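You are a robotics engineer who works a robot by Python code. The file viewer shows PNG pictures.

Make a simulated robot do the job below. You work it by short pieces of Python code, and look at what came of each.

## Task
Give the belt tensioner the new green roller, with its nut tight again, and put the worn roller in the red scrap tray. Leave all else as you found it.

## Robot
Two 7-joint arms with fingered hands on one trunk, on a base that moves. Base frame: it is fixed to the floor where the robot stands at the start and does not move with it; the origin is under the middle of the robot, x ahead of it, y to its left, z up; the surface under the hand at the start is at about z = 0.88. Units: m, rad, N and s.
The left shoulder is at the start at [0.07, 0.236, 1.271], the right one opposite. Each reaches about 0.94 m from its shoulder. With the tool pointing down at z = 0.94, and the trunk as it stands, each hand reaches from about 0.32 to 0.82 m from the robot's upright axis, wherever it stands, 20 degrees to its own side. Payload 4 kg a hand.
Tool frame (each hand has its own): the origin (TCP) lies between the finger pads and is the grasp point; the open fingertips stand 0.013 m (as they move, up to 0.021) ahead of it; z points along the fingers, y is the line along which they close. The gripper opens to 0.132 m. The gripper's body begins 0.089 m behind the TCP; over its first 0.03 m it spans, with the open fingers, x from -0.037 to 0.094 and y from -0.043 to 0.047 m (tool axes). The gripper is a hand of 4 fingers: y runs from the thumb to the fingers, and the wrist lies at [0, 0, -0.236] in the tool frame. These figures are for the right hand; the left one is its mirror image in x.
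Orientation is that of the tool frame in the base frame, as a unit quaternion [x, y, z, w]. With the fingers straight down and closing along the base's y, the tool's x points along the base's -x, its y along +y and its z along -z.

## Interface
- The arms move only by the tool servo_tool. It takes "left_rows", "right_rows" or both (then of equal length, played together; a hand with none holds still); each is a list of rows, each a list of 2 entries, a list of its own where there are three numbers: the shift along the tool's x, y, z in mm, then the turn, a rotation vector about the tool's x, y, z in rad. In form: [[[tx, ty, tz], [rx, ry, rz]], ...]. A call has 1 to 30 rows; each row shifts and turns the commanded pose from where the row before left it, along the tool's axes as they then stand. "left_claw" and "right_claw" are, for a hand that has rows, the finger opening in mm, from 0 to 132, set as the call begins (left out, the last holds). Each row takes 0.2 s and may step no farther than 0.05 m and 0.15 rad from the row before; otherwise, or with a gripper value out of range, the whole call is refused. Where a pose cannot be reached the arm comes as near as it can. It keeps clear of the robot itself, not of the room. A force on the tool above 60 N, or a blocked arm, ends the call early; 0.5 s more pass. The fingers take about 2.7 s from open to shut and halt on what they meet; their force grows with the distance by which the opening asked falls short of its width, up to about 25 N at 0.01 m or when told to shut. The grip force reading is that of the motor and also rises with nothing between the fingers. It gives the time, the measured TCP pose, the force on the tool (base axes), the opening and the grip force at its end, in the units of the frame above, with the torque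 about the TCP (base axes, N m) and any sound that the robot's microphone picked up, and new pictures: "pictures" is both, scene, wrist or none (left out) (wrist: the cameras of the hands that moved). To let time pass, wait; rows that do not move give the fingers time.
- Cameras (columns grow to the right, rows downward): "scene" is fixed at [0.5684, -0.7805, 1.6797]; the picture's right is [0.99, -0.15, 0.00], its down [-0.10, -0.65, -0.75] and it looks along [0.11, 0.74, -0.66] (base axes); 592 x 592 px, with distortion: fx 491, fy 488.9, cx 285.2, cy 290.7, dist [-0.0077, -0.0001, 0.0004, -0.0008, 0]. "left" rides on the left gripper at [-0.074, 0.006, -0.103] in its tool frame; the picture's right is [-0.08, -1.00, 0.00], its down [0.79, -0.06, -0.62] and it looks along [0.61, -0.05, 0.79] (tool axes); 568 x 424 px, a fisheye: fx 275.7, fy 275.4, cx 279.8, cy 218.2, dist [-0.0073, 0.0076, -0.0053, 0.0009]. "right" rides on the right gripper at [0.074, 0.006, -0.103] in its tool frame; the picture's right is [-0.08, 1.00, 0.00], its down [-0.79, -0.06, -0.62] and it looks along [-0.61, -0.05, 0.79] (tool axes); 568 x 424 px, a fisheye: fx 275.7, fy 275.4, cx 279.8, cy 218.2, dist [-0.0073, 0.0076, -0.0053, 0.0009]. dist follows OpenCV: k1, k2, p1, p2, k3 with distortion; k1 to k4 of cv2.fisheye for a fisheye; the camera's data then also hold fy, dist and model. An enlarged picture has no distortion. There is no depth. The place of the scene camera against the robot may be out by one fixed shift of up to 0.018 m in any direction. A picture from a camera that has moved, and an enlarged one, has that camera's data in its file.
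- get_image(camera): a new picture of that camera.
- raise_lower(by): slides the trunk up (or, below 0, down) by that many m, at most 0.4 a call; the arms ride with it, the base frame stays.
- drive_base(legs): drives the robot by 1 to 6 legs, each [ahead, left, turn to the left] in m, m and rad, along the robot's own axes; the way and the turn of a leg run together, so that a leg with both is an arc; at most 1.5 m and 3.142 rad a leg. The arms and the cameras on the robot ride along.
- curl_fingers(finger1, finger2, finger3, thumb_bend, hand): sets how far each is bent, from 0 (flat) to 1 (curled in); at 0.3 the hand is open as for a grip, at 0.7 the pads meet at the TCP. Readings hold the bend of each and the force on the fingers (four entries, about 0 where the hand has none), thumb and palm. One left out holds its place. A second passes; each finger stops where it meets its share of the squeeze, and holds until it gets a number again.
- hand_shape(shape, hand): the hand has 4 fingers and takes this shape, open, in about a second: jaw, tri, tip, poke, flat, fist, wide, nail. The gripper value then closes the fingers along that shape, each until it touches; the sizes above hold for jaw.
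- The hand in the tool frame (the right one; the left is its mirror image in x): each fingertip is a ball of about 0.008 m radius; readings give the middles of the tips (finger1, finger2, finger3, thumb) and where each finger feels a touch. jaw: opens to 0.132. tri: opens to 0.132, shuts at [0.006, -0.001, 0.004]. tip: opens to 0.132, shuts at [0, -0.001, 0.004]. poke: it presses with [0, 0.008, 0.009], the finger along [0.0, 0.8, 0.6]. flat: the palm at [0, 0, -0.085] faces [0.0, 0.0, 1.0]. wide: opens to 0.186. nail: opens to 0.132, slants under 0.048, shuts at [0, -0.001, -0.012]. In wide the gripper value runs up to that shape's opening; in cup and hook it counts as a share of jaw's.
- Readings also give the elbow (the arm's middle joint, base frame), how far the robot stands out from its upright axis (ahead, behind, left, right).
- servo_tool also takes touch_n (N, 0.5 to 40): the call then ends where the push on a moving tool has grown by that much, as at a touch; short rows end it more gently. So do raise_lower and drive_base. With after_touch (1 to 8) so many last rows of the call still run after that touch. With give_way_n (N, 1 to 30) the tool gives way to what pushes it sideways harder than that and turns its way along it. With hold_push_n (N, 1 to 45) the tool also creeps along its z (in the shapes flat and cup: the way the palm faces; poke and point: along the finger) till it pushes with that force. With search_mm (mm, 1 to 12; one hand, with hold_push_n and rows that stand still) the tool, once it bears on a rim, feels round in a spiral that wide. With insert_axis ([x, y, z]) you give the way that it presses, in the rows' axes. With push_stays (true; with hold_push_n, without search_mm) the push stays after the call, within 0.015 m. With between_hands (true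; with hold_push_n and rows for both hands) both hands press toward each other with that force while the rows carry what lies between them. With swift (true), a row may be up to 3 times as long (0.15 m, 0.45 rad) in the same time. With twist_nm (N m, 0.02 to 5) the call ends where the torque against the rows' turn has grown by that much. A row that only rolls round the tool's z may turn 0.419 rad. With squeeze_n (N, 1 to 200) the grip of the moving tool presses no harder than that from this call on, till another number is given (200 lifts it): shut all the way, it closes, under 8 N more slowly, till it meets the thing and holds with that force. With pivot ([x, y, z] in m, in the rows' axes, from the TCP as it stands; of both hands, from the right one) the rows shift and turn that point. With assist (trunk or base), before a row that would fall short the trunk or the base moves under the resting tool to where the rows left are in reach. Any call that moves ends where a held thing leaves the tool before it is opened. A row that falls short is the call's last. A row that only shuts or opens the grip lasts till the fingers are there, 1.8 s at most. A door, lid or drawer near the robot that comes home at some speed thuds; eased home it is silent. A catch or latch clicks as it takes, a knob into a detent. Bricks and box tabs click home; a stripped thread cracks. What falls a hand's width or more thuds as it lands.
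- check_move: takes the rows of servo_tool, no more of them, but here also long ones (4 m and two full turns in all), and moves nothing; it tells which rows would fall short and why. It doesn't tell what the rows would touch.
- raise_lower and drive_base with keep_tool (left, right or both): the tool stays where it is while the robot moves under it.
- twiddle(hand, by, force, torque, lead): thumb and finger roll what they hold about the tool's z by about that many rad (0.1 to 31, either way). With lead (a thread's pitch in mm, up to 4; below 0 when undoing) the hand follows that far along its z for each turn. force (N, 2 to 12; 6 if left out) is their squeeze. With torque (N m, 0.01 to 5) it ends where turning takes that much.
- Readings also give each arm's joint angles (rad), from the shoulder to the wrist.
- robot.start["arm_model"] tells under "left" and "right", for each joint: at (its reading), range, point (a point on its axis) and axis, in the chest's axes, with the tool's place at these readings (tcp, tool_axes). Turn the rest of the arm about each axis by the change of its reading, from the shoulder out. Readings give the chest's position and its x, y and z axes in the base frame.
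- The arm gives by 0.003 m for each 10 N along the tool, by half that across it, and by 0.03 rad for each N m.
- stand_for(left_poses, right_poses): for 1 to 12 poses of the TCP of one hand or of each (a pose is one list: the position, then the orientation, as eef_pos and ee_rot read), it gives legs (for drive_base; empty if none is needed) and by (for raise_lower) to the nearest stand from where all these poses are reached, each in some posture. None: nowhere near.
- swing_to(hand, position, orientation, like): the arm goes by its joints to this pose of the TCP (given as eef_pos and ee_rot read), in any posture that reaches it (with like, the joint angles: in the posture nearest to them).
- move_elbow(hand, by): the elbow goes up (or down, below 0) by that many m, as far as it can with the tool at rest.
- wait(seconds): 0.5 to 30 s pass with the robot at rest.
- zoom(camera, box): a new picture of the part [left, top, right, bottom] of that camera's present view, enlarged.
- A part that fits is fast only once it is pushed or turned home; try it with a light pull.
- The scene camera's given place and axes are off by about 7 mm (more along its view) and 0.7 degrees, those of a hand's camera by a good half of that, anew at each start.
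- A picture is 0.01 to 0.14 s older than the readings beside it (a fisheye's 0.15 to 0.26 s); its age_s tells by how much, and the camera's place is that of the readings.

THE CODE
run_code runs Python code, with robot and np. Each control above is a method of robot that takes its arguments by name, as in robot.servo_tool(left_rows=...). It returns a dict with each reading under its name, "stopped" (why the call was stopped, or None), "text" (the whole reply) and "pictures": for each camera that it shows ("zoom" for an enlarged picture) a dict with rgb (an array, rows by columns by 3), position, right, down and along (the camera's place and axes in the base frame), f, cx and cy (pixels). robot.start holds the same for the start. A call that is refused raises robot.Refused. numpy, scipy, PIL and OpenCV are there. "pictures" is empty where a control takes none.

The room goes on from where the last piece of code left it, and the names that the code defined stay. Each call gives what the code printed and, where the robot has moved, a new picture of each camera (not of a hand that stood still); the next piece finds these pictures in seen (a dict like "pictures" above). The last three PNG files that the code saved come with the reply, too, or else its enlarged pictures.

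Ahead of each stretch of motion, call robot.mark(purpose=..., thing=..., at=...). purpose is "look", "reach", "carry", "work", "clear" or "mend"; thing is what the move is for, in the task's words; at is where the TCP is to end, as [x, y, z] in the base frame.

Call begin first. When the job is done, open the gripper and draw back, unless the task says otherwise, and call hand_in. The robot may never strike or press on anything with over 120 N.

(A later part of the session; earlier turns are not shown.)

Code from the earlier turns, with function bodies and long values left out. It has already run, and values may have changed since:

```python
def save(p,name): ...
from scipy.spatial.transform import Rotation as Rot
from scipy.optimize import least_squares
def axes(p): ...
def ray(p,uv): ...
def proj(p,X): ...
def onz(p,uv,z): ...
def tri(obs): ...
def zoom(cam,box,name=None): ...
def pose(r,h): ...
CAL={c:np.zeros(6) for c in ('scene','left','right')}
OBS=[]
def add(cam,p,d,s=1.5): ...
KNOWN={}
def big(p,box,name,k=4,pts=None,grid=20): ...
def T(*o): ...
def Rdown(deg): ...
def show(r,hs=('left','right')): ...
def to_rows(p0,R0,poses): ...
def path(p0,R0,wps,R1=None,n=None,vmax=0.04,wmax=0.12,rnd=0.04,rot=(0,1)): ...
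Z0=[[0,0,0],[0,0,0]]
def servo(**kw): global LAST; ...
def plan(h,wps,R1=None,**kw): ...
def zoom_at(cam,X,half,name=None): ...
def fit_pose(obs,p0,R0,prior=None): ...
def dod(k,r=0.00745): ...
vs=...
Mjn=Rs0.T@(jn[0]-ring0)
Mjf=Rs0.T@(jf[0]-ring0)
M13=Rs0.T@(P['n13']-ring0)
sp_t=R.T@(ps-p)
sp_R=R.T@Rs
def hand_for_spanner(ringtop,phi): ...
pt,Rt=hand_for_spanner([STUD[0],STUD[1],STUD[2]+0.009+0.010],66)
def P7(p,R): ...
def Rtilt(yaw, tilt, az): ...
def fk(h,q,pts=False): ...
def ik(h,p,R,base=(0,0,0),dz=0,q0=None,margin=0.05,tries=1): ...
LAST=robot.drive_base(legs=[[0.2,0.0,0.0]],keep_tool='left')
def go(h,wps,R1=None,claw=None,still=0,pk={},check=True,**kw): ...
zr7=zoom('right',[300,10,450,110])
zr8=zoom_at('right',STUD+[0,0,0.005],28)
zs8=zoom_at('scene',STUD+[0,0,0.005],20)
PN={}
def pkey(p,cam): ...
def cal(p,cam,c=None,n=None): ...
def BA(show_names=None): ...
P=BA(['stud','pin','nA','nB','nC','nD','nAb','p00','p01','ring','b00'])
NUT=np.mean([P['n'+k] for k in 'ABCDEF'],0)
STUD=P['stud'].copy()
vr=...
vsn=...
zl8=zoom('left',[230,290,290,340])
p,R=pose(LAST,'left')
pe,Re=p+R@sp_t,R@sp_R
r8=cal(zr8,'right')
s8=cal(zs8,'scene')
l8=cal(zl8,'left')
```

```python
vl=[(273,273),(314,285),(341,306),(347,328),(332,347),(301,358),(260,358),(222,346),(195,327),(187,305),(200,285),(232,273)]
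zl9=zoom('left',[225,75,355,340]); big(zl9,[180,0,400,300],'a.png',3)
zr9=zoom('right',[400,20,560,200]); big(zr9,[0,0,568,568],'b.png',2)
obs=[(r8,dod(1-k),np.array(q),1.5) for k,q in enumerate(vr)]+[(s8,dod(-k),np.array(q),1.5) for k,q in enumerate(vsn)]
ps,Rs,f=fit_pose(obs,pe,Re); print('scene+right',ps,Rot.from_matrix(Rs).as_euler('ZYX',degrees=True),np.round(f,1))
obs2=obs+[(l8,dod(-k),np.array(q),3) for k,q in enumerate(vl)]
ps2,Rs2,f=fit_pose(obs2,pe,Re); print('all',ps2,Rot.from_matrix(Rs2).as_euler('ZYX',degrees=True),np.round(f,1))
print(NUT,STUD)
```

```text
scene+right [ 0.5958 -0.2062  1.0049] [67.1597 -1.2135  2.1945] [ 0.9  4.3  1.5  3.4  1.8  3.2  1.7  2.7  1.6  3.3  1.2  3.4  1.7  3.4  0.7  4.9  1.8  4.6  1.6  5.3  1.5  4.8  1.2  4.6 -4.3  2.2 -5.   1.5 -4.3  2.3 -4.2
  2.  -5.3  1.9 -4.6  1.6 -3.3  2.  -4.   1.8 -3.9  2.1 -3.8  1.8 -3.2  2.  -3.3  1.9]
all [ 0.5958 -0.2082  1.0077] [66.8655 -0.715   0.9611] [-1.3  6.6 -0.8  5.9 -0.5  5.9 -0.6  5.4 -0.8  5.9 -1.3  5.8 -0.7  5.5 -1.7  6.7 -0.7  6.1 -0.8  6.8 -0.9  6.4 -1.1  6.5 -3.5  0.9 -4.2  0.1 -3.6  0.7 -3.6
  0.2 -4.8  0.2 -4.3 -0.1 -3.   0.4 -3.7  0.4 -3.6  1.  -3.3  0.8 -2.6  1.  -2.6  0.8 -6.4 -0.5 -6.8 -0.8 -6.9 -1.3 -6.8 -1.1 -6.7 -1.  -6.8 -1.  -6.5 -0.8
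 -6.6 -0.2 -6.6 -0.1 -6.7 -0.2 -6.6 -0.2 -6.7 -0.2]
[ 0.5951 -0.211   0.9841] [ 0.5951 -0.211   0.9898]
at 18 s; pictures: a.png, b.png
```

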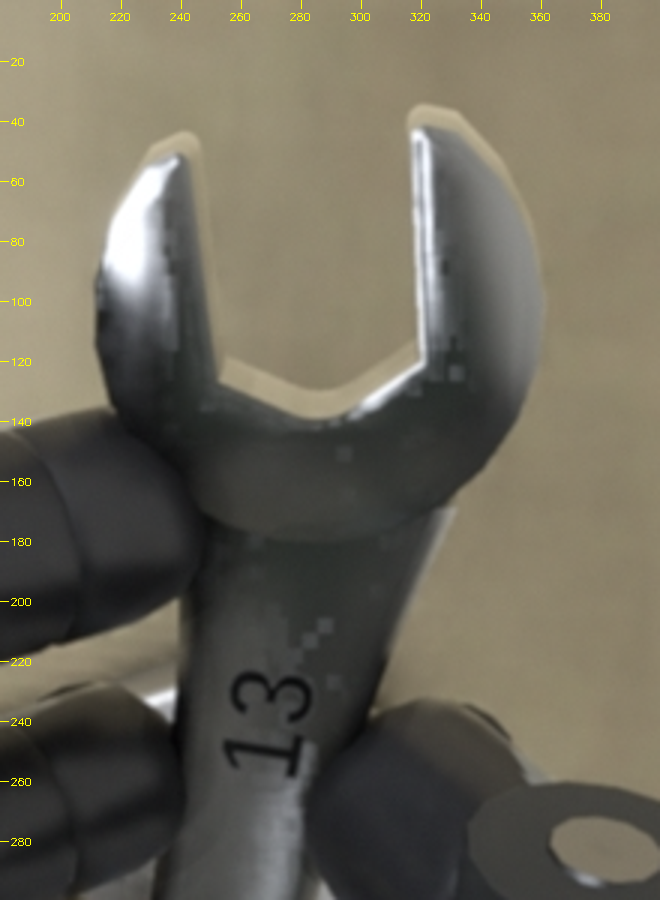

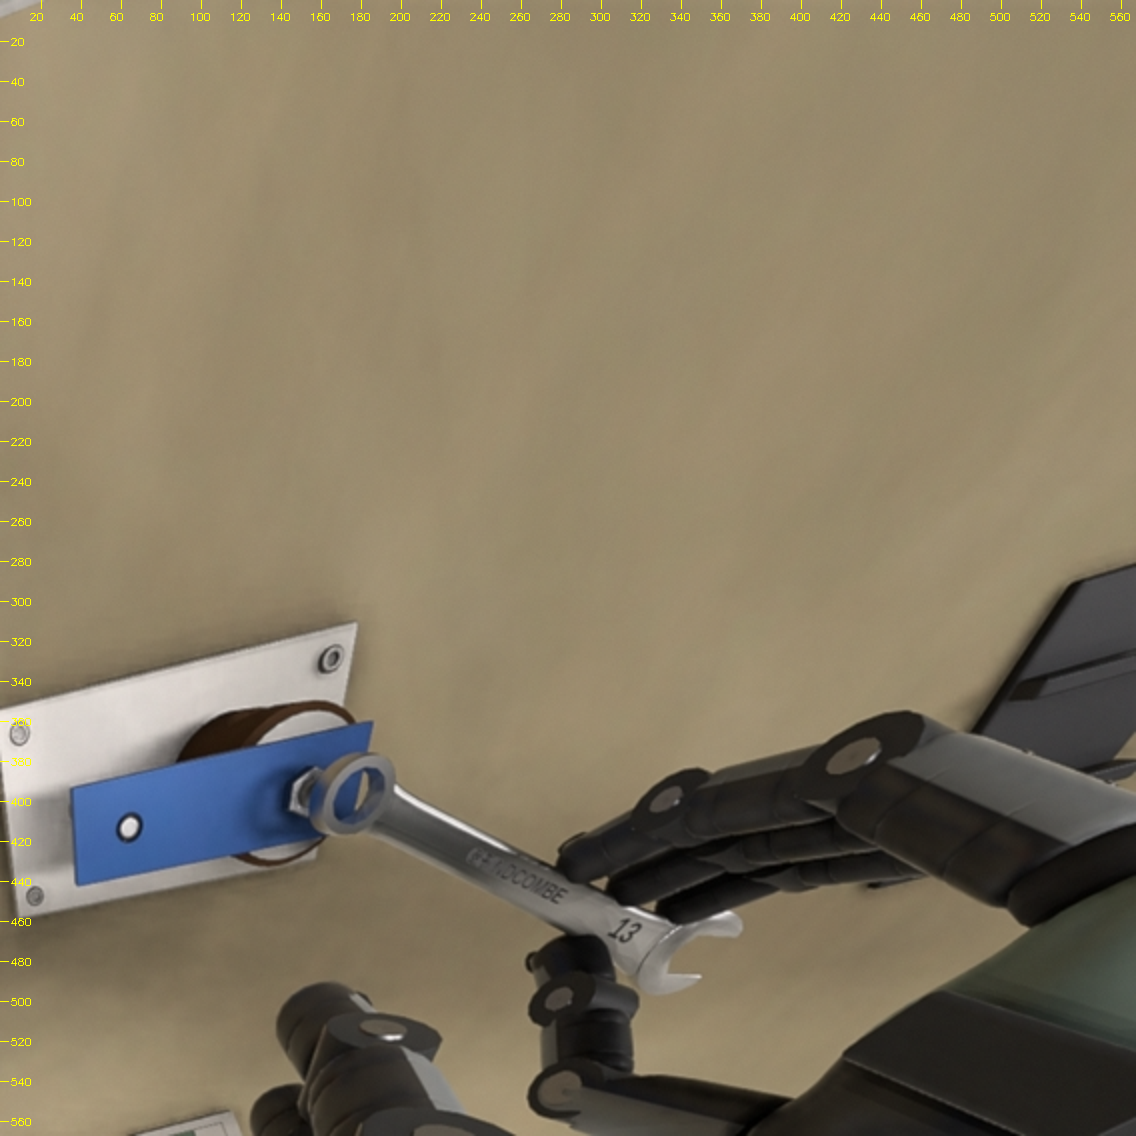

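```python
zr8b=zoom_at('right',STUD+[0,0,0.005],28); zs8b=zoom_at('scene',STUD+[0,0,0.005],20)
print({k:v for k,v in zr8b.items() if k!='rgb'}); print({k:v for k,v in zr8.items() if k!='rgb'});print({k:v for k,v in zs8b.items() if k!='rgb'}); print({k:v for k,v in zs8.items() if k!='rgb'})
big(zr8b,[100,100,500,500],'a.png',2,pts=[proj(cal(zr8b,'right'),ps+Rs@dod(k)) for k in range(12)]+[proj(cal(zr8b,'right'),P['n'+k]) for k in 'ABCDEF'])
big(zs8b,[100,100,500,500],'b.png',2,pts=[proj(cal(zs8b,'scene'),ps+Rs@dod(k)) for k in range(12)]+[proj(cal(zs8b,'scene'),P['n'+k]) for k in 'ABCDEF'])
```

```text
{'position': array([ 0.5704, -0.3298,  1.215 ]), 'right': array([0.0779, 0.997 , 0.0025]), 'down': array([ 0.7856, -0.0629,  0.6155]), 'along': array([ 0.6138, -0.0461, -0.7881]), 'f': 1395.3, 'cx': -686.7, 'cy': 1288.1, 'age_s': 0.237}
{'position': array([ 0.5704, -0.3298,  1.215 ]), 'right': array([0.0779, 0.997 , 0.0025]), 'down': array([ 0.7856, -0.0629,  0.6155]), 'along': array([ 0.6138, -0.0461, -0.7881]), 'f': 1392.0, 'cx': -678.1, 'cy': 1292.3, 'age_s': 0.237}
{'position': array([ 0.5684, -0.7805,  1.6797]), 'right': array([ 0.9889, -0.1487,  0.    ]), 'down': array([-0.0984, -0.6546, -0.7495]), 'along': array([ 0.1114,  0.7412, -0.662 ]), 'f': 7243.0, 'cx': 741.2, 'cy': -953.0, 'age_s': 0.043}
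{'position': array([ 0.5684, -0.7805,  1.6797]), 'right': array([ 0.9889, -0.1487,  0.    ]), 'down': array([-0.0984, -0.6546, -0.7495]), 'along': array([ 0.1114,  0.7412, -0.662 ]), 'f': 7243.0, 'cx': 741.2, 'cy': -953.0, 'age_s': 0.043}
at 18 s; pictures: a.png, b.png
```

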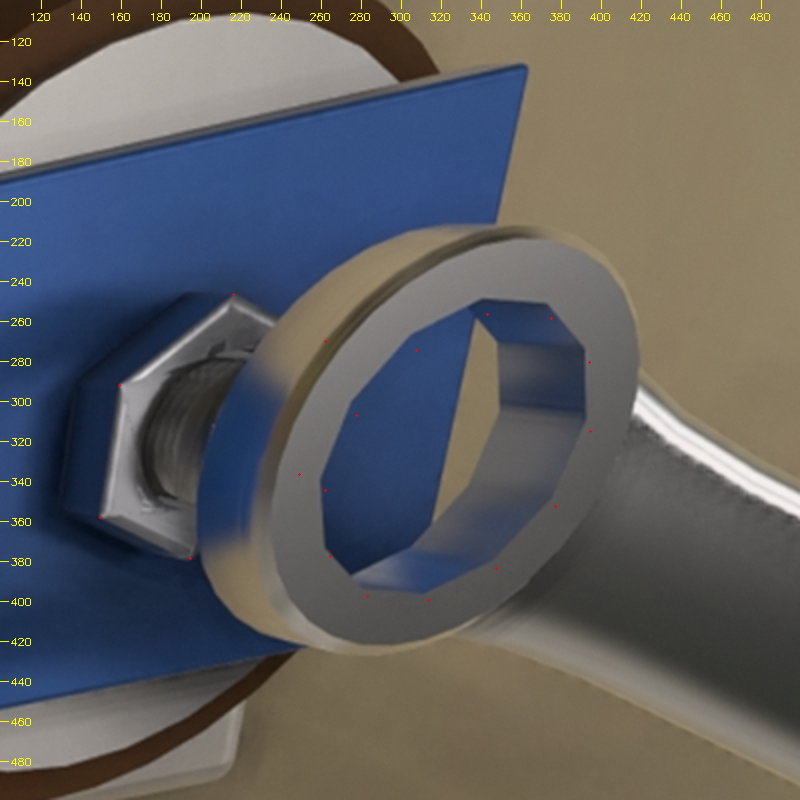

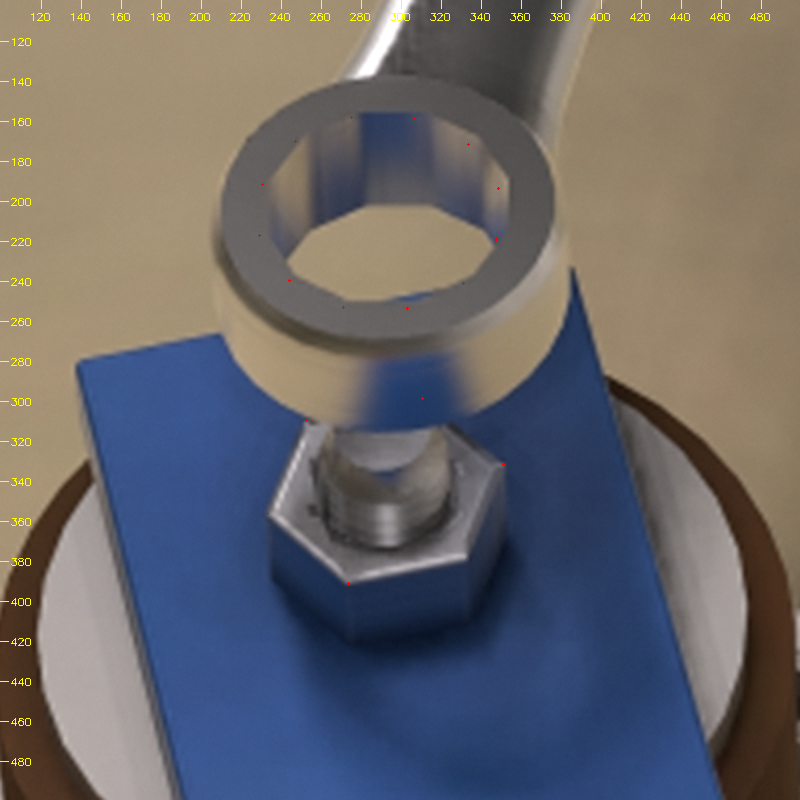

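```python
LAST=robot.wait(seconds=0.6); show(LAST,('left',))
zr8b=zoom_at('right',STUD+[0,0,0.005],28); zs8b=zoom_at('scene',STUD+[0,0,0.005],20); zl8=zoom('left',[230,290,290,340])
print({k:v for k,v in zr8b.items() if k!='rgb'})
big(zr8b,[100,100,500,500],'a.png',2,pts=[proj(cal(zr8b,'right'),ps+Rs@dod(k)) for k in range(12)]+[proj(cal(zr8b,'right'),P['n'+k]) for k in 'ABCDEF'])
big(zs8b,[100,100,500,500],'b.png',2,pts=[proj(cal(zs8b,'scene'),ps+Rs@dod(k)) for k in range(12)]+[proj(cal(zs8b,'scene'),P['n'+k]) for k in 'ABCDEF'])
big(zl8,[130,180,430,480],'c.png',2,pts=vl)
```

```text
t 18.3 stopped: None
left [ 0.6395 -0.1087  1.01  ] yaw 70.29 z [-0.067   0.0188 -0.9976] F [-0.5, -0.2, -0.7] T [0.01, -0.02, 0.0] w 0.0114 gf 25.3 ff [8.9, 7.2, 7.8, 0.0, 23.5, 0.0]
   tips [[-0.0222, 0.011, 0.0047], [0.0001, 0.0115, 0.0056], [0.0226, 0.0127, 0.0046], [0.0006, -0.0143, 0.0025]] q [1.995, -0.127, -1.906, 1.574, -1.183, 0.487, -0.201]
   | left_mean force: [-0.25, 0.19, -0.42]
   | left_touch: [[-0.0245, 0.0063, 0.0042], [0.0003, 0.0062, 0.0046], [0.0224, 0.0067, 0.0051], [-0.0011, -0.009, 0.003]]
   | right_mean force: [0.15, -0.03, 0.16]
{'position': array([ 0.5704, -0.3297,  1.215 ]), 'right': array([0.0779, 0.997 , 0.0025]), 'down': array([ 0.7856, -0.0629,  0.6155]), 'along': array([ 0.6138, -0.0461, -0.7882]), 'f': 1395.3, 'cx': -686.7, 'cy': 1288.1, 'age_s': 0.239}
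at 18 s; pictures: scene, a.png, b.png, c.png
```

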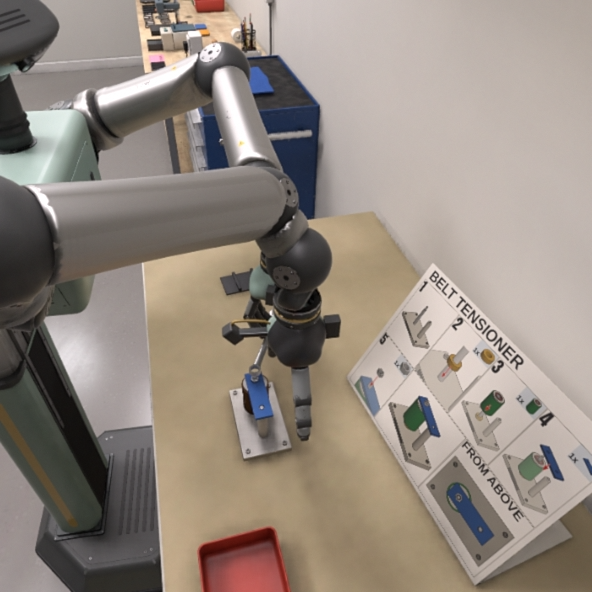

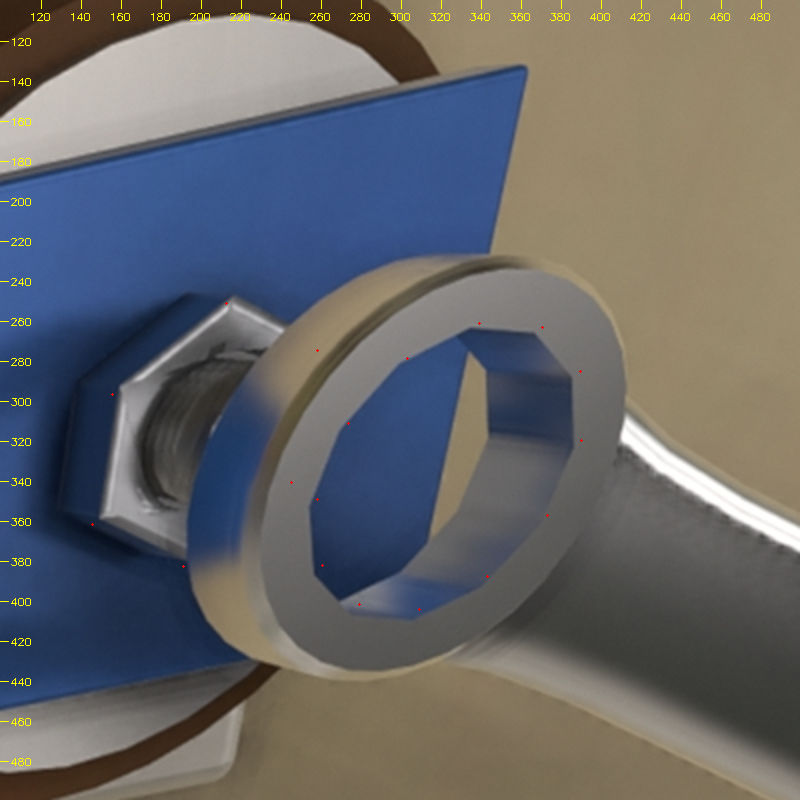

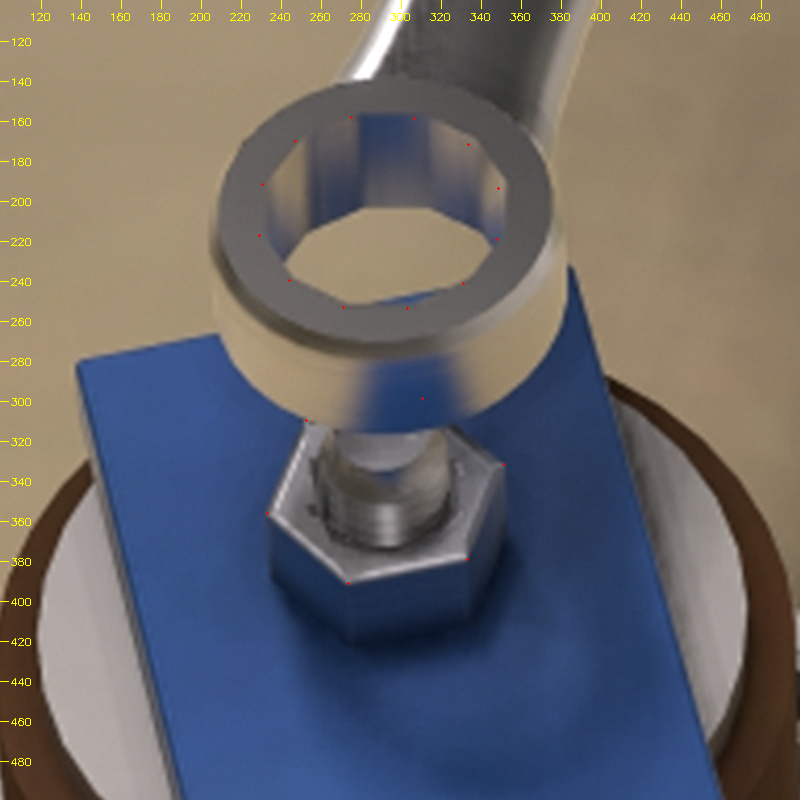

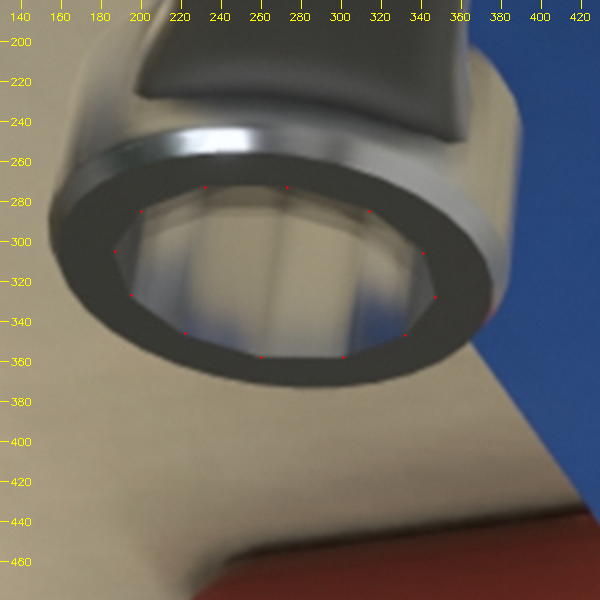

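```python
def anchor(p,cam,d):
    def res(x):
        q=cal(p,cam,n=x); return np.r_[np.concatenate([proj(q,P[k] if isinstance(k,str) else k)-uv for k,uv in d.items()]),x[:3]/0.0007,x[3:]/0.002]
    s=least_squares(res,np.zeros(6),x_scale=0.001); print('anchor',s.x,np.round(s.fun[:-6],1)); return cal(p,cam,n=s.x)
r8=anchor(zr8b,'right',dict(nA=(216,248),nB=(159,292),nC=(150,358),p01=(362,133)))
s8=cal(zs8b,'scene'); l8=cal(zl8,'left')
vr=[(386,321),(369,360),(339,391),(306,409),(274,406),(256,386),(254,353),(270,312),(299,280),(334,263),(366,265),(385,287)]
vsn2=[(a-1.5,b+1.5) for a,b in vsn]
obs=[(r8,dod(1-k),np.array(q),1.5) for k,q in enumerate(vr)]+[(s8,dod(-k),np.array(q),1.5) for k,q in enumerate(vsn2)]
ps,Rs,f=fit_pose(obs,pe,Re); print('scene+right',ps,Rot.from_matrix(Rs).as_euler('ZYX',degrees=True),np.round(f,1))
obs2=obs+[(l8,dod(-k),np.array(q),8) for k,q in enumerate(vl)]
ps2,Rs2,f=fit_pose(obs2,pe,Re); print('all',ps2,Rot.from_matrix(Rs2).as_euler('ZYX',degrees=True),np.round(f,1))
ps3,Rs3,f=fit_pose([(l8,dod(-k),np.array(q),1) for k,q in enumerate(vl)]+[(cal(zl9,'left'),Mjn,np.array((319,43)),1),(cal(zl9,'left'),Mjf,np.array((239,52)),1),(cal(zl9,'left'),M13,np.array((270,241)),1)],pe,Re); print('left',ps3,Rot.from_matrix(Rs3).as_euler('ZYX',degrees=True),np.round(f,1))
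```

```text
anchor [-0.0004  0.0004  0.     -0.0002 -0.0004  0.0002] [ 0.  -0.8 -0.   0.7 -0.7  0.2  0.6 -0. ]
scene+right [ 0.5961 -0.209   1.0084] [67.186  -0.5883  1.5434] [ 0.3  1.1  0.2  0.5  0.4  0.6 -0.5 -0.5  0.6  0.1  0.   0.1 -0.2 -0.1 -0.5  1.7 -0.1  1.1  0.6  0.3  0.6  0.5  0.5  0.4 -0.6  0.6 -1.3 -0.2 -0.5  0.5 -0.4
  0.  -1.5 -0.  -1.  -0.3  0.3  0.1 -0.5  0.1 -0.5  0.6 -0.4  0.4  0.2  0.6  0.3  0.4]
all [ 0.5962 -0.2086  1.0078] [67.1115 -0.7546  1.363 ] [ 0.4  1.3  0.4  0.6  0.7  0.6 -0.2 -0.5  0.9  0.1  0.4  0.1  0.2 -0.1 -0.2  1.8  0.2  1.2  0.7  0.5  0.7  0.7  0.6  0.7 -0.2  0.9 -0.9  0.1 -0.1  0.8 -0.
  0.3 -1.2  0.3 -0.7  0.   0.6  0.5 -0.1  0.5 -0.1  1.   0.1  0.8  0.7  1.   0.7  0.8 -1.6  0.3 -1.7  0.1 -1.8 -0.1 -1.7 -0.1 -1.6 -0.  -1.7  0.  -1.6  0.1
 -1.6  0.4 -1.6  0.5 -1.7  0.5 -1.7  0.5 -1.7  0.4]
left [ 0.5978 -0.208   1.0081] [65.9406 -0.7124  0.2911] [ 2.6  0.4  1.2  0.3  0.3 -0.5 -0.1  0.1 -0.7  0.1 -1.9 -0.3 -1.1 -0.6 -1.3  0.3 -0.7  0.2 -0.2 -0.3  1.  -0.1  1.5  0.3 -1.   1.1  0.7 -1.8 -1.3  0.8]
at 18 s; pictures: none, as the robot has not moved
```

```python
def rel(h,d,rv=(0,0,0),about=None,**kw):
    # move by d (base frame) and turn by rv (base frame, rad) about the point 'about'
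    p,R=pose(LAST,h); Q=Rot.from_rotvec(rv).as_matrix(); a=p if about is None else np.array(about)
    return go(h,[a+Q@(p-a)+d],Q@R,**kw)
ring_now=np.array([0.5962,-0.2087,1.008]); p,R=pose(LAST,'left')
Rnow=Rot.from_euler('ZYX',[66.3,-0.7,0.8],degrees=True).as_matrix(); sp_t=R.T@(ring_now-p); sp_R=R.T@Rnow
dR=Rot.from_matrix(Rot.from_euler('z',66,degrees=True).as_matrix()@Rnow.T).as_rotvec()
robot.mark(purpose='work',thing='nut',at=(p+[-0.001,-0.002,-0.021]).tolist())
r=rel('left',np.array([NUT[0],NUT[1],NUT[2]+0.009+0.0012])-ring_now,dR,about=ring_now,still=4,touch_n=2,pk=dict(vmax=0.005))
def ringpics():
    global zr8b,zs8b
    p,R=pose(LAST,'left'); pe,Re=p+R@sp_t,R@sp_R; print('expected',pe,Rot.from_matrix(Re).as_euler('ZYX',degrees=True))
    zr8b=zoom('right',[397,35,453,91]); zs8b=zoom('scene',[235,355,275,395])
    for z,c,n in ((zr8b,'right','a.png'),(zs8b,'scene','b.png')):
        q=cal(z,c); big(z,[100,120,480,500],n,2,pts=[proj(q,pe+Re@dod(k)) for k in range(12)]+[proj(q,P[k]) for k in ('stud','p01','p11')])
    return pe,Re
pe,Re=ringpics()
```

```text
t 20.5 stopped: None
left [ 0.6397 -0.1099  0.993 ] yaw 70.30 z [-0.0618  0.0079 -0.9981] F [0.8, -0.6, -1.1] T [0.02, -0.01, 0.0] w 0.0114 gf 25.1 ff [8.9, 7.3, 7.8, 0.0, 23.5, 0.0]
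   tips [[-0.0222, 0.011, 0.0047], [0.0001, 0.0115, 0.0056], [0.0226, 0.0127, 0.0046], [0.0006, -0.0143, 0.0025]] q [1.969, -0.129, -1.916, 1.583, -1.164, 0.449, -0.19]
   | left_mean force: [-0.3, 0.08, -0.88]
   | left_touch: [[-0.0252, 0.0071, 0.0045], [-0.0003, 0.006, 0.004], [0.0228, 0.0067, 0.0049], [-0.0022, -0.0092, 0.0026]]
   | right_mean force: [0.18, 0.25, 0.12]
   | left joints allow a turn about the tool's z of: [2.793, -3.316]
expected [ 0.5964 -0.2099  0.9919] [66.3226 -0.2461  0.2711]
at 21 s; pictures: scene, left, a.png, b.png
```

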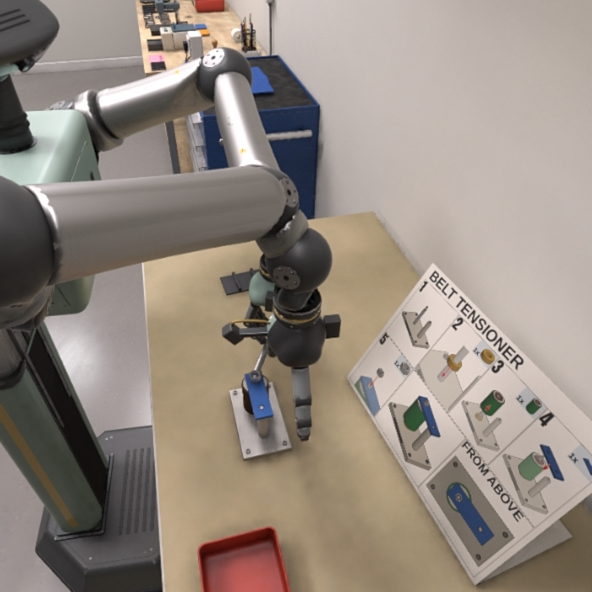

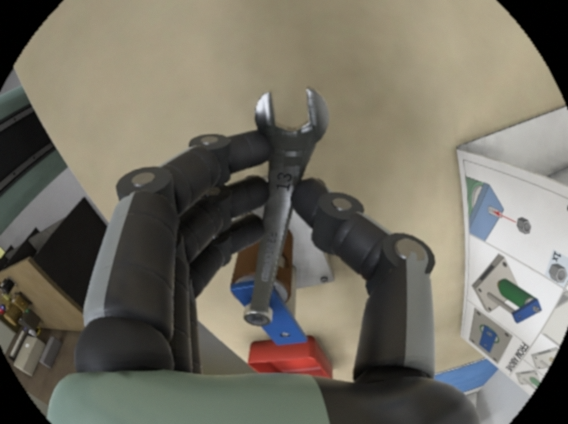

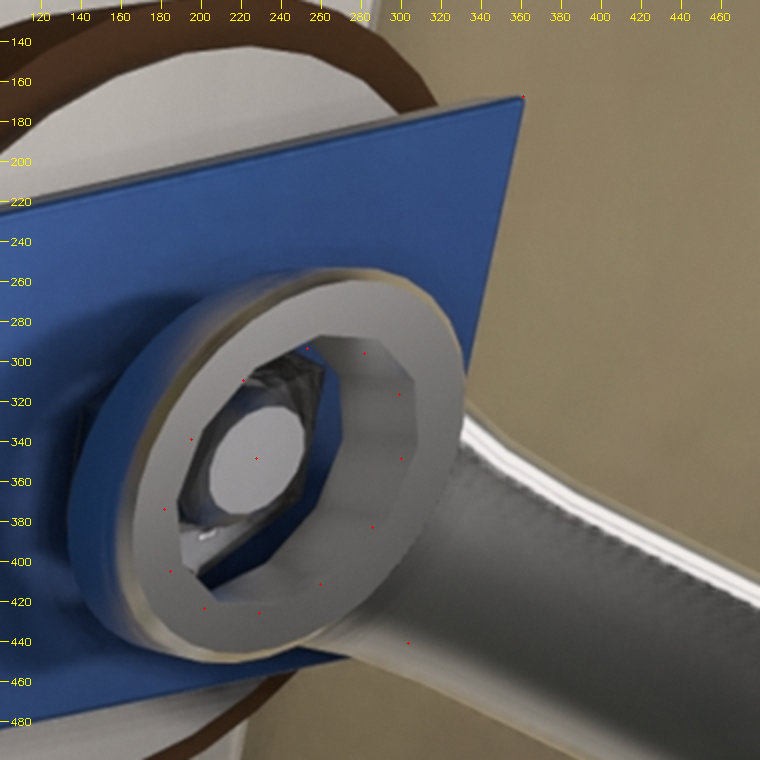

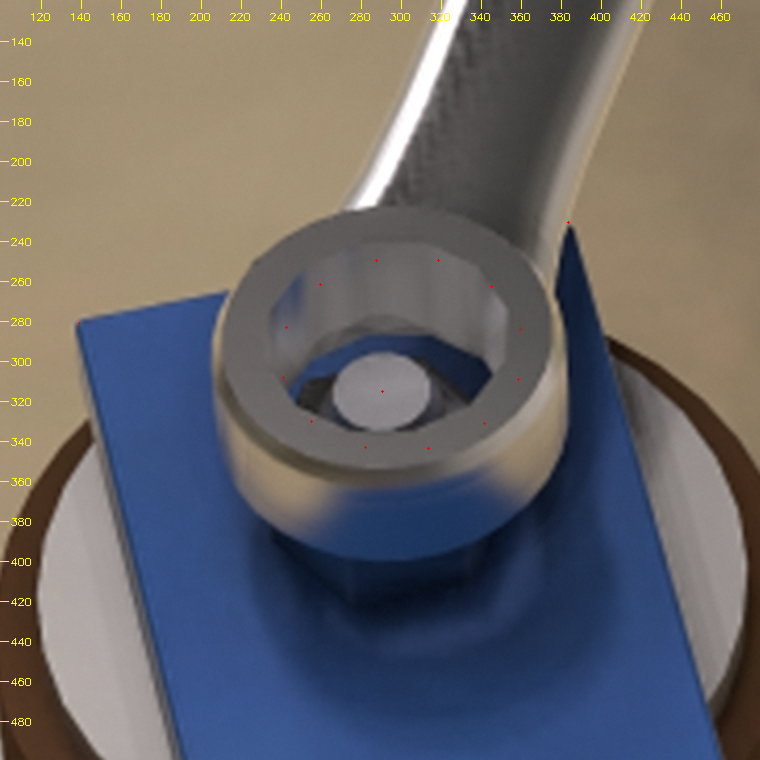

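```python
r8=anchor(zr8b,'right',dict(stud=(228,349),p01=(361,168))); s8=cal(zs8b,'scene')
vr=[(308,343),(293,377),(267,406),(236,420),(208,419),(191,401),(188,369),(202,335),(228,305),(260,287),(289,290),(307,311)]
vsn2=[(312,241),(339,254),(353,276),(352,301),(336,323),(307,335),(275,334),(249,321),(234,300),(235,275),(252,253),(280,241)]
obs=[(r8,dod(1-k),np.array(q),1.5) for k,q in enumerate(vr)]+[(s8,dod(-k),np.array(q),1.5) for k,q in enumerate(vsn2)]
ps,Rs,f=fit_pose(obs,pe,Re); print('scene+right',ps,Rot.from_matrix(Rs).as_euler('ZYX',degrees=True),np.round(f,1))
cr=np.mean([onz(r8,q,ps[2]) for q in vr],0)
for z in (0.992,0.993,0.994,0.995): print(z,np.mean([onz(r8,q,z) for q in vr],0)-NUT,np.mean([onz(s8,q,z) for q in vsn2],0)-NUT)
zl8=zoom('left',[230,290,290,340]); l8=cal(zl8,'left'); big(zl8,[130,100,430,480],'c.png',2,pts=vl+[proj(l8,P[k]) for k in ('stud','nA','nD','nE','nF')])
```

```text
anchor [-0.0002  0.0002  0.0002 -0.0004 -0.0004  0.0002] [-0.3  0.1  0.3 -0. ]
scene+right [ 0.5956 -0.2107  0.9945] [66.8644  0.4999  1.0647] [ 0.2 -0.3  0.3  0.5 -0.   0.4 -0.   1.1  0.2  0.4 -0.2 -0.   0.1  0.6 -0.3 -0.4  0.  -0.6  0.3  0.3  0.4 -0.2  0.  -0.6 -0.3  0.4 -0.6  0.2 -0.   0.  -0.
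  0.  -0.5 -0.3  0.1 -0.1  0.3  0.4 -0.3  0.4 -0.1 -0.2  0.2 -0.2  0.2  0.2  0.1  0.2]
0.992 [0.0008 0.0017 0.0079] [0.0007 0.0024 0.0079]
0.993 [0.0007 0.0012 0.0089] [0.0006 0.0016 0.0089]
0.994 [0.0006 0.0006 0.0099] [0.0006 0.0008 0.0099]
0.995 [0.0005 0.0001 0.0109] [0.0005 0.     0.0109]
at 21 s; pictures: c.png
```

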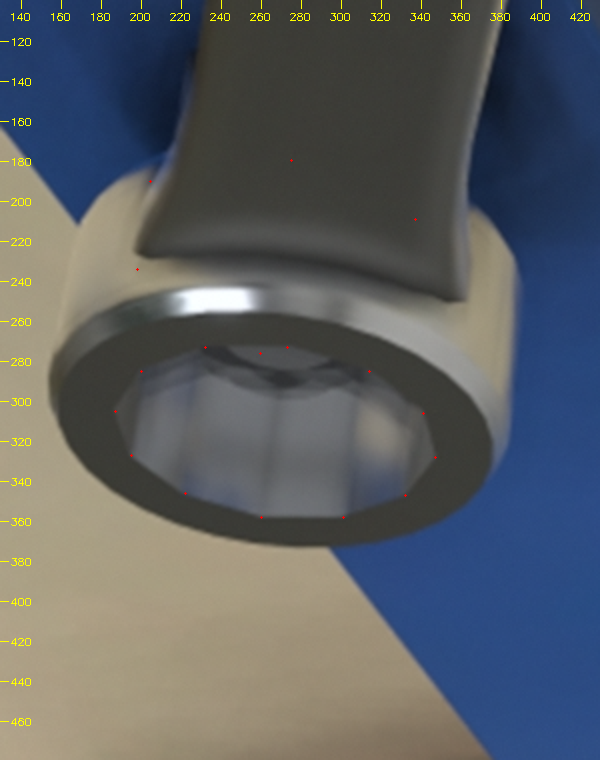

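```python
p,R=pose(LAST,'left'); sp_t=R.T@(ps-p)
def rows_base(h,ds,R=None):
    R=pose(LAST,h)[1] if R is None else R
    return [[(R.T@np.array(d,float)).tolist(),[0,0,0]] for d in ds]
r=servo(left_rows=rows_base('left',[(-0.5,-0.4,-0.5),(0,0,-1.5),(0,0,-2),(0,0,-2),(0,0,-1.5)])+[Z0]*4,touch_n=1.5); show(r,('left',))
pe,Re=ringpics()
```

```text
t 22.5 stopped: None
left [ 0.6382 -0.1099  0.9862] yaw 69.98 z [-0.0601  0.0092 -0.9982] F [-1.5, 0.6, -0.8] T [0.0, -0.01, -0.04] w 0.0115 gf 25.2 ff [7.3, 8.0, 8.5, 0.0, 22.8, 0.1]
   tips [[-0.0234, 0.0108, 0.0043], [0.0005, 0.0118, 0.0039], [0.0236, 0.0116, 0.0047], [0.0001, -0.0161, 0.0032]] q [1.955, -0.133, -1.925, 1.58, -1.157, 0.436, -0.192]
   | left_mean force: [-0.32, -0.09, -0.46]
   | left_touch: [[-0.0245, 0.0061, 0.0035], [-0.0002, 0.0052, 0.0034], [0.0233, 0.0079, 0.005], [-0.0011, -0.0103, 0.0041]]
   | right_mean force: [-0.12, -0.21, 0.39]
   | left joints allow a turn about the tool's z of: [2.618, -3.316]
expected [ 0.5935 -0.2104  0.9876] [66.0013 -0.3352  0.2076]
at 23 s; pictures: scene, left, a.png, b.png
```

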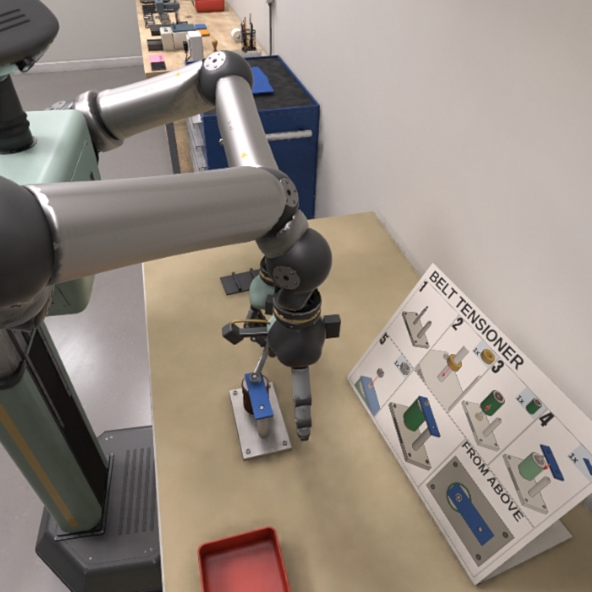

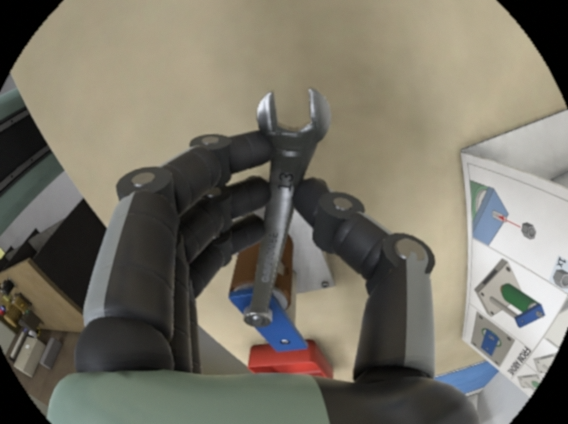

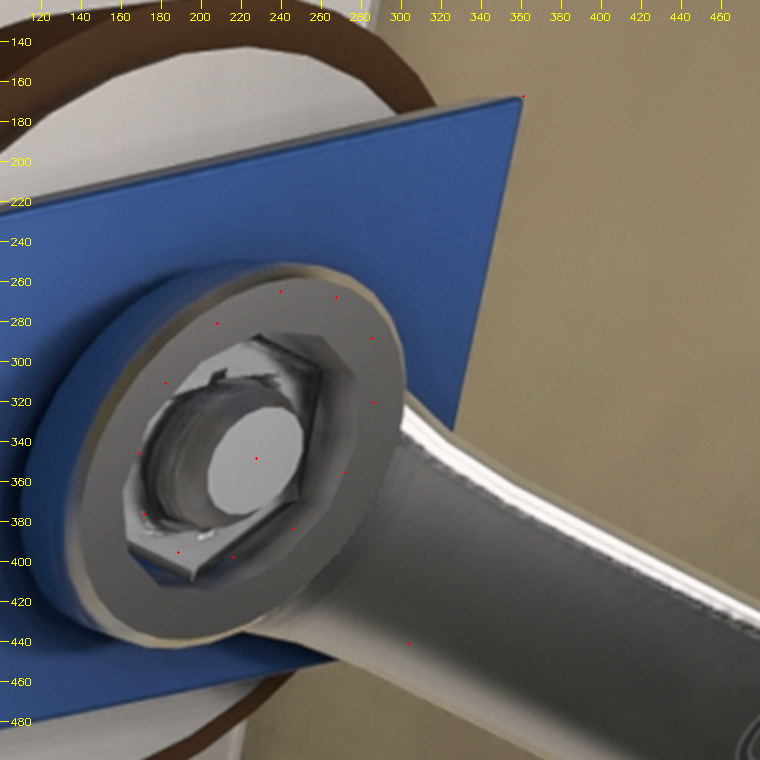

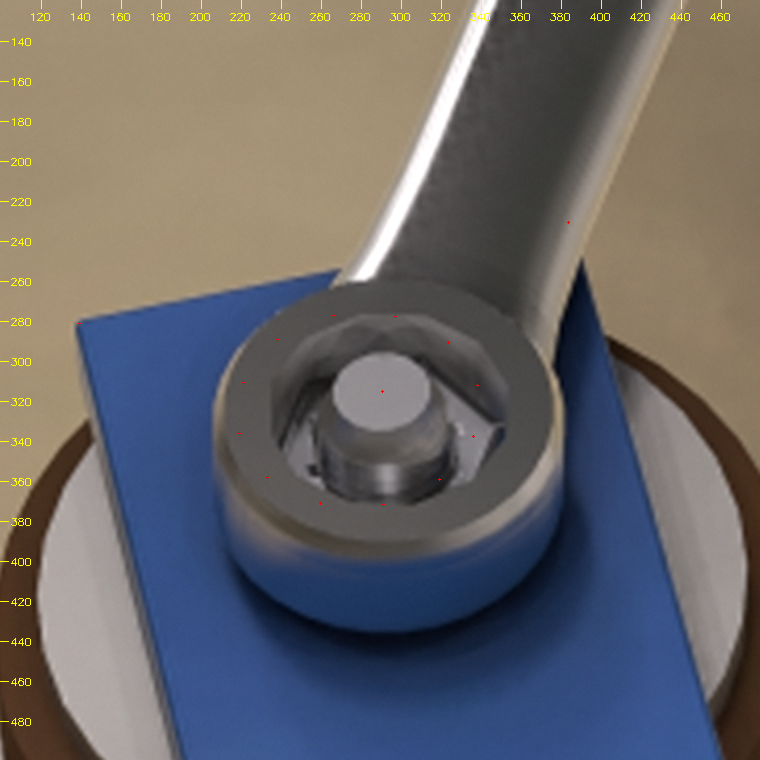

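```python
def wrench(ang,n,still=2,**kw):
    p,R=pose(LAST,'left'); piv=R.T@(np.array([NUT[0],NUT[1],0.982])-p); ax=R.T@np.array([0,0,1.])
    rows=[[[0,0,0],(ax*ang/n).tolist()]]*n+[Z0]*still
    r=servo(left_rows=rows,pivot=piv.tolist(),**kw); show(r,('left',))
    p,R=pose(r,'left'); F=np.array(r.get('left_mean force',r['left_wrist_force'])); d=p-NUT
    print('phi of hand %.1f'%np.degrees(np.arctan2(d[1],d[0])),'radius %.4f'%np.hypot(d[0],d[1]),'torque about nut %.2f'%(np.cross(d,F)[2]+r['left_torque'][2]))
    return r
r=wrench(0.16,6,twist_nm=3.5)
pe,Re=ringpics()
```

```text
t 24.2 stopped: None
left [ 0.6215 -0.1037  0.9872] yaw 79.38 z [-0.0584 -0.0017 -0.9983] F [-0.9, 0.9, -1.3] T [0.0, -0.04, -0.06] w 0.0108 gf 24.9 ff [7.8, 7.4, 8.5, 0.0, 22.9, 0.0]
   tips [[-0.0221, 0.0112, 0.005], [-0.0006, 0.0108, 0.0048], [0.0236, 0.0116, 0.0047], [0.0001, -0.0161, 0.0032]] q [1.951, -0.098, -1.892, 1.667, -1.162, 0.396, 0.019]
   | left_mean force: [-0.39, 1.15, -0.63]
   | left_touch: [[-0.0239, 0.0058, 0.0043], [0.0006, 0.0048, 0.0036], [0.0233, 0.0067, 0.0057], [-0.0002, -0.0088, 0.0036]]
   | right_mean force: [0.2, 0.18, 0.64]
   | left joints allow a turn about the tool's z of: [3.142, -2.967]
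phi of hand 76.2 radius 0.1105 torque about nut 0.01
expected [ 0.5939 -0.2102  0.9886] [75.4095 -0.3198  0.0607]
at 24 s; pictures: scene, left, a.png, b.png
```

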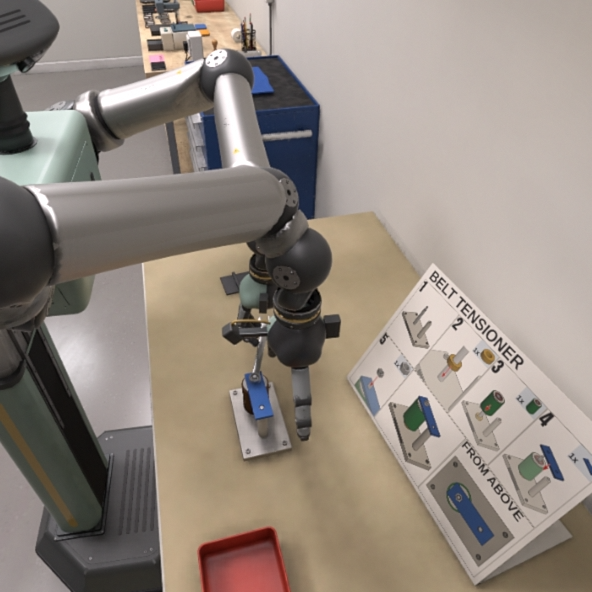

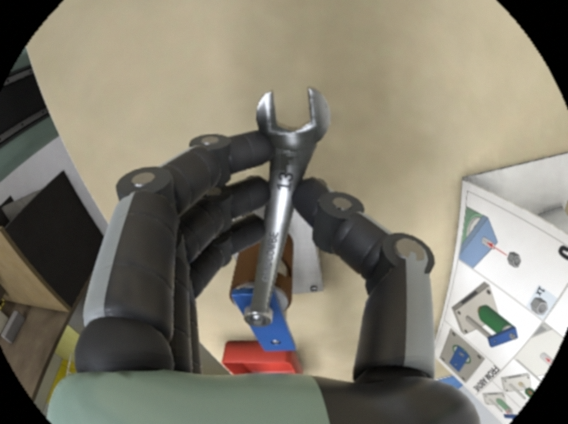

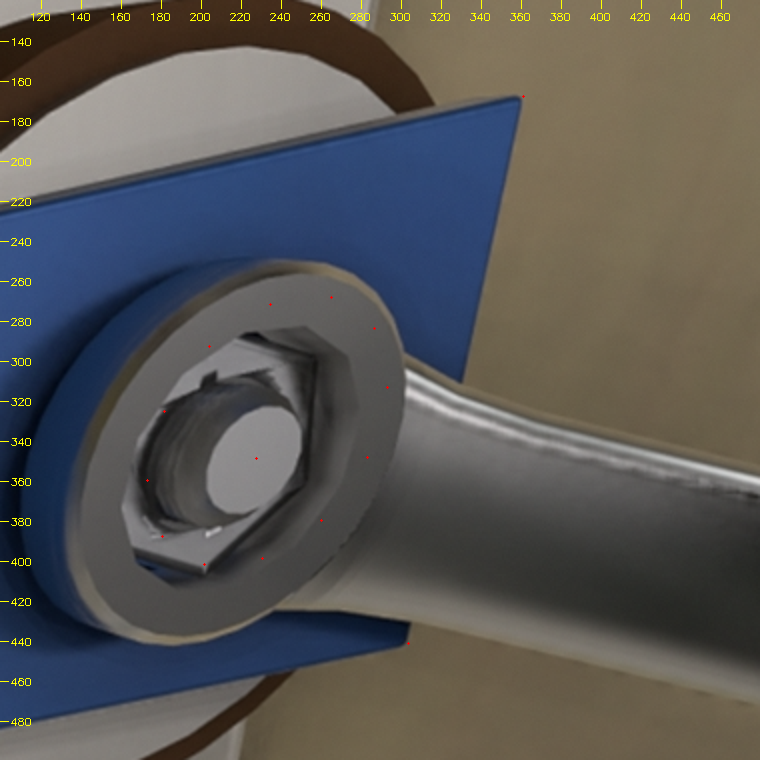

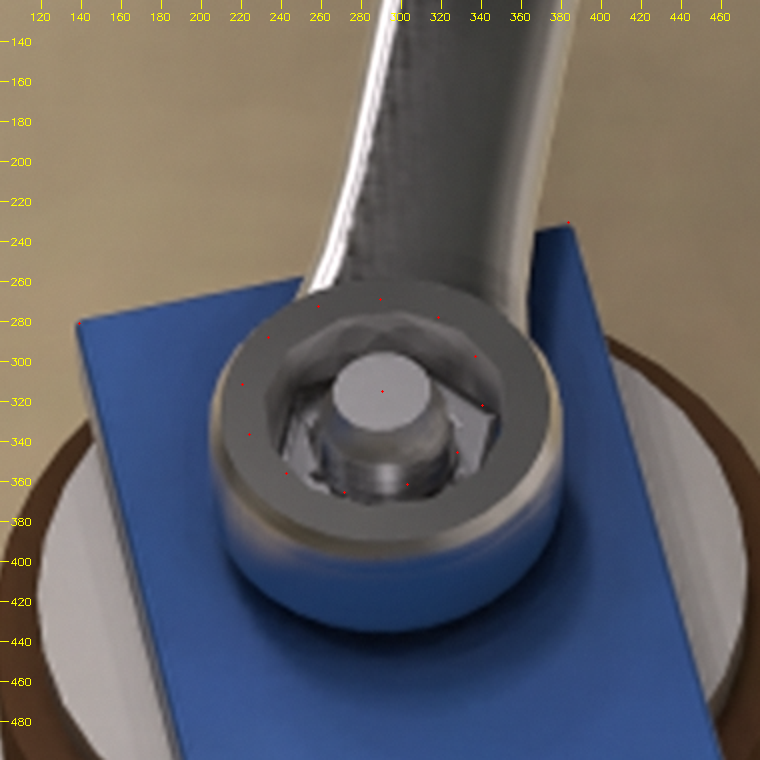

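```python
r=wrench(0.53,8,twist_nm=3.5,still=3)
pe,Re=ringpics()
```

```text
t 26.5 stopped: None
left [ 0.5641 -0.1057  0.9874] yaw 109.74 z [-0.0535 -0.0308 -0.9981] F [-0.7, 1.7, 0.2] T [0.02, -0.03, -0.03] w 0.0108 gf 24.8 ff [7.5, 7.4, 8.5, 0.0, 22.6, 0.1]
   tips [[-0.0221, 0.0112, 0.005], [-0.0006, 0.0108, 0.0048], [0.0236, 0.0116, 0.0047], [0.0001, -0.0161, 0.0032]] q [1.874, -0.058, -1.758, 1.852, -1.241, 0.271, 0.702]
   | left_mean force: [-1.14, 2.28, -0.69]
   | left_touch: [[-0.0239, 0.0053, 0.0032], [-0.0003, 0.0058, 0.005], [0.0223, 0.0073, 0.0046], [-0.0012, -0.0088, 0.0042]]
   | right_mean force: [-0.31, 0.05, 0.05]
   | left joints allow a turn about the tool's z of: [3.84, -2.269]
phi of hand 106.4 radius 0.1098 torque about nut 0.02
expected [ 0.5941 -0.2115  0.9887] [105.7676  -0.3879   0.2773]
at 27 s; pictures: scene, left, a.png, b.png
```

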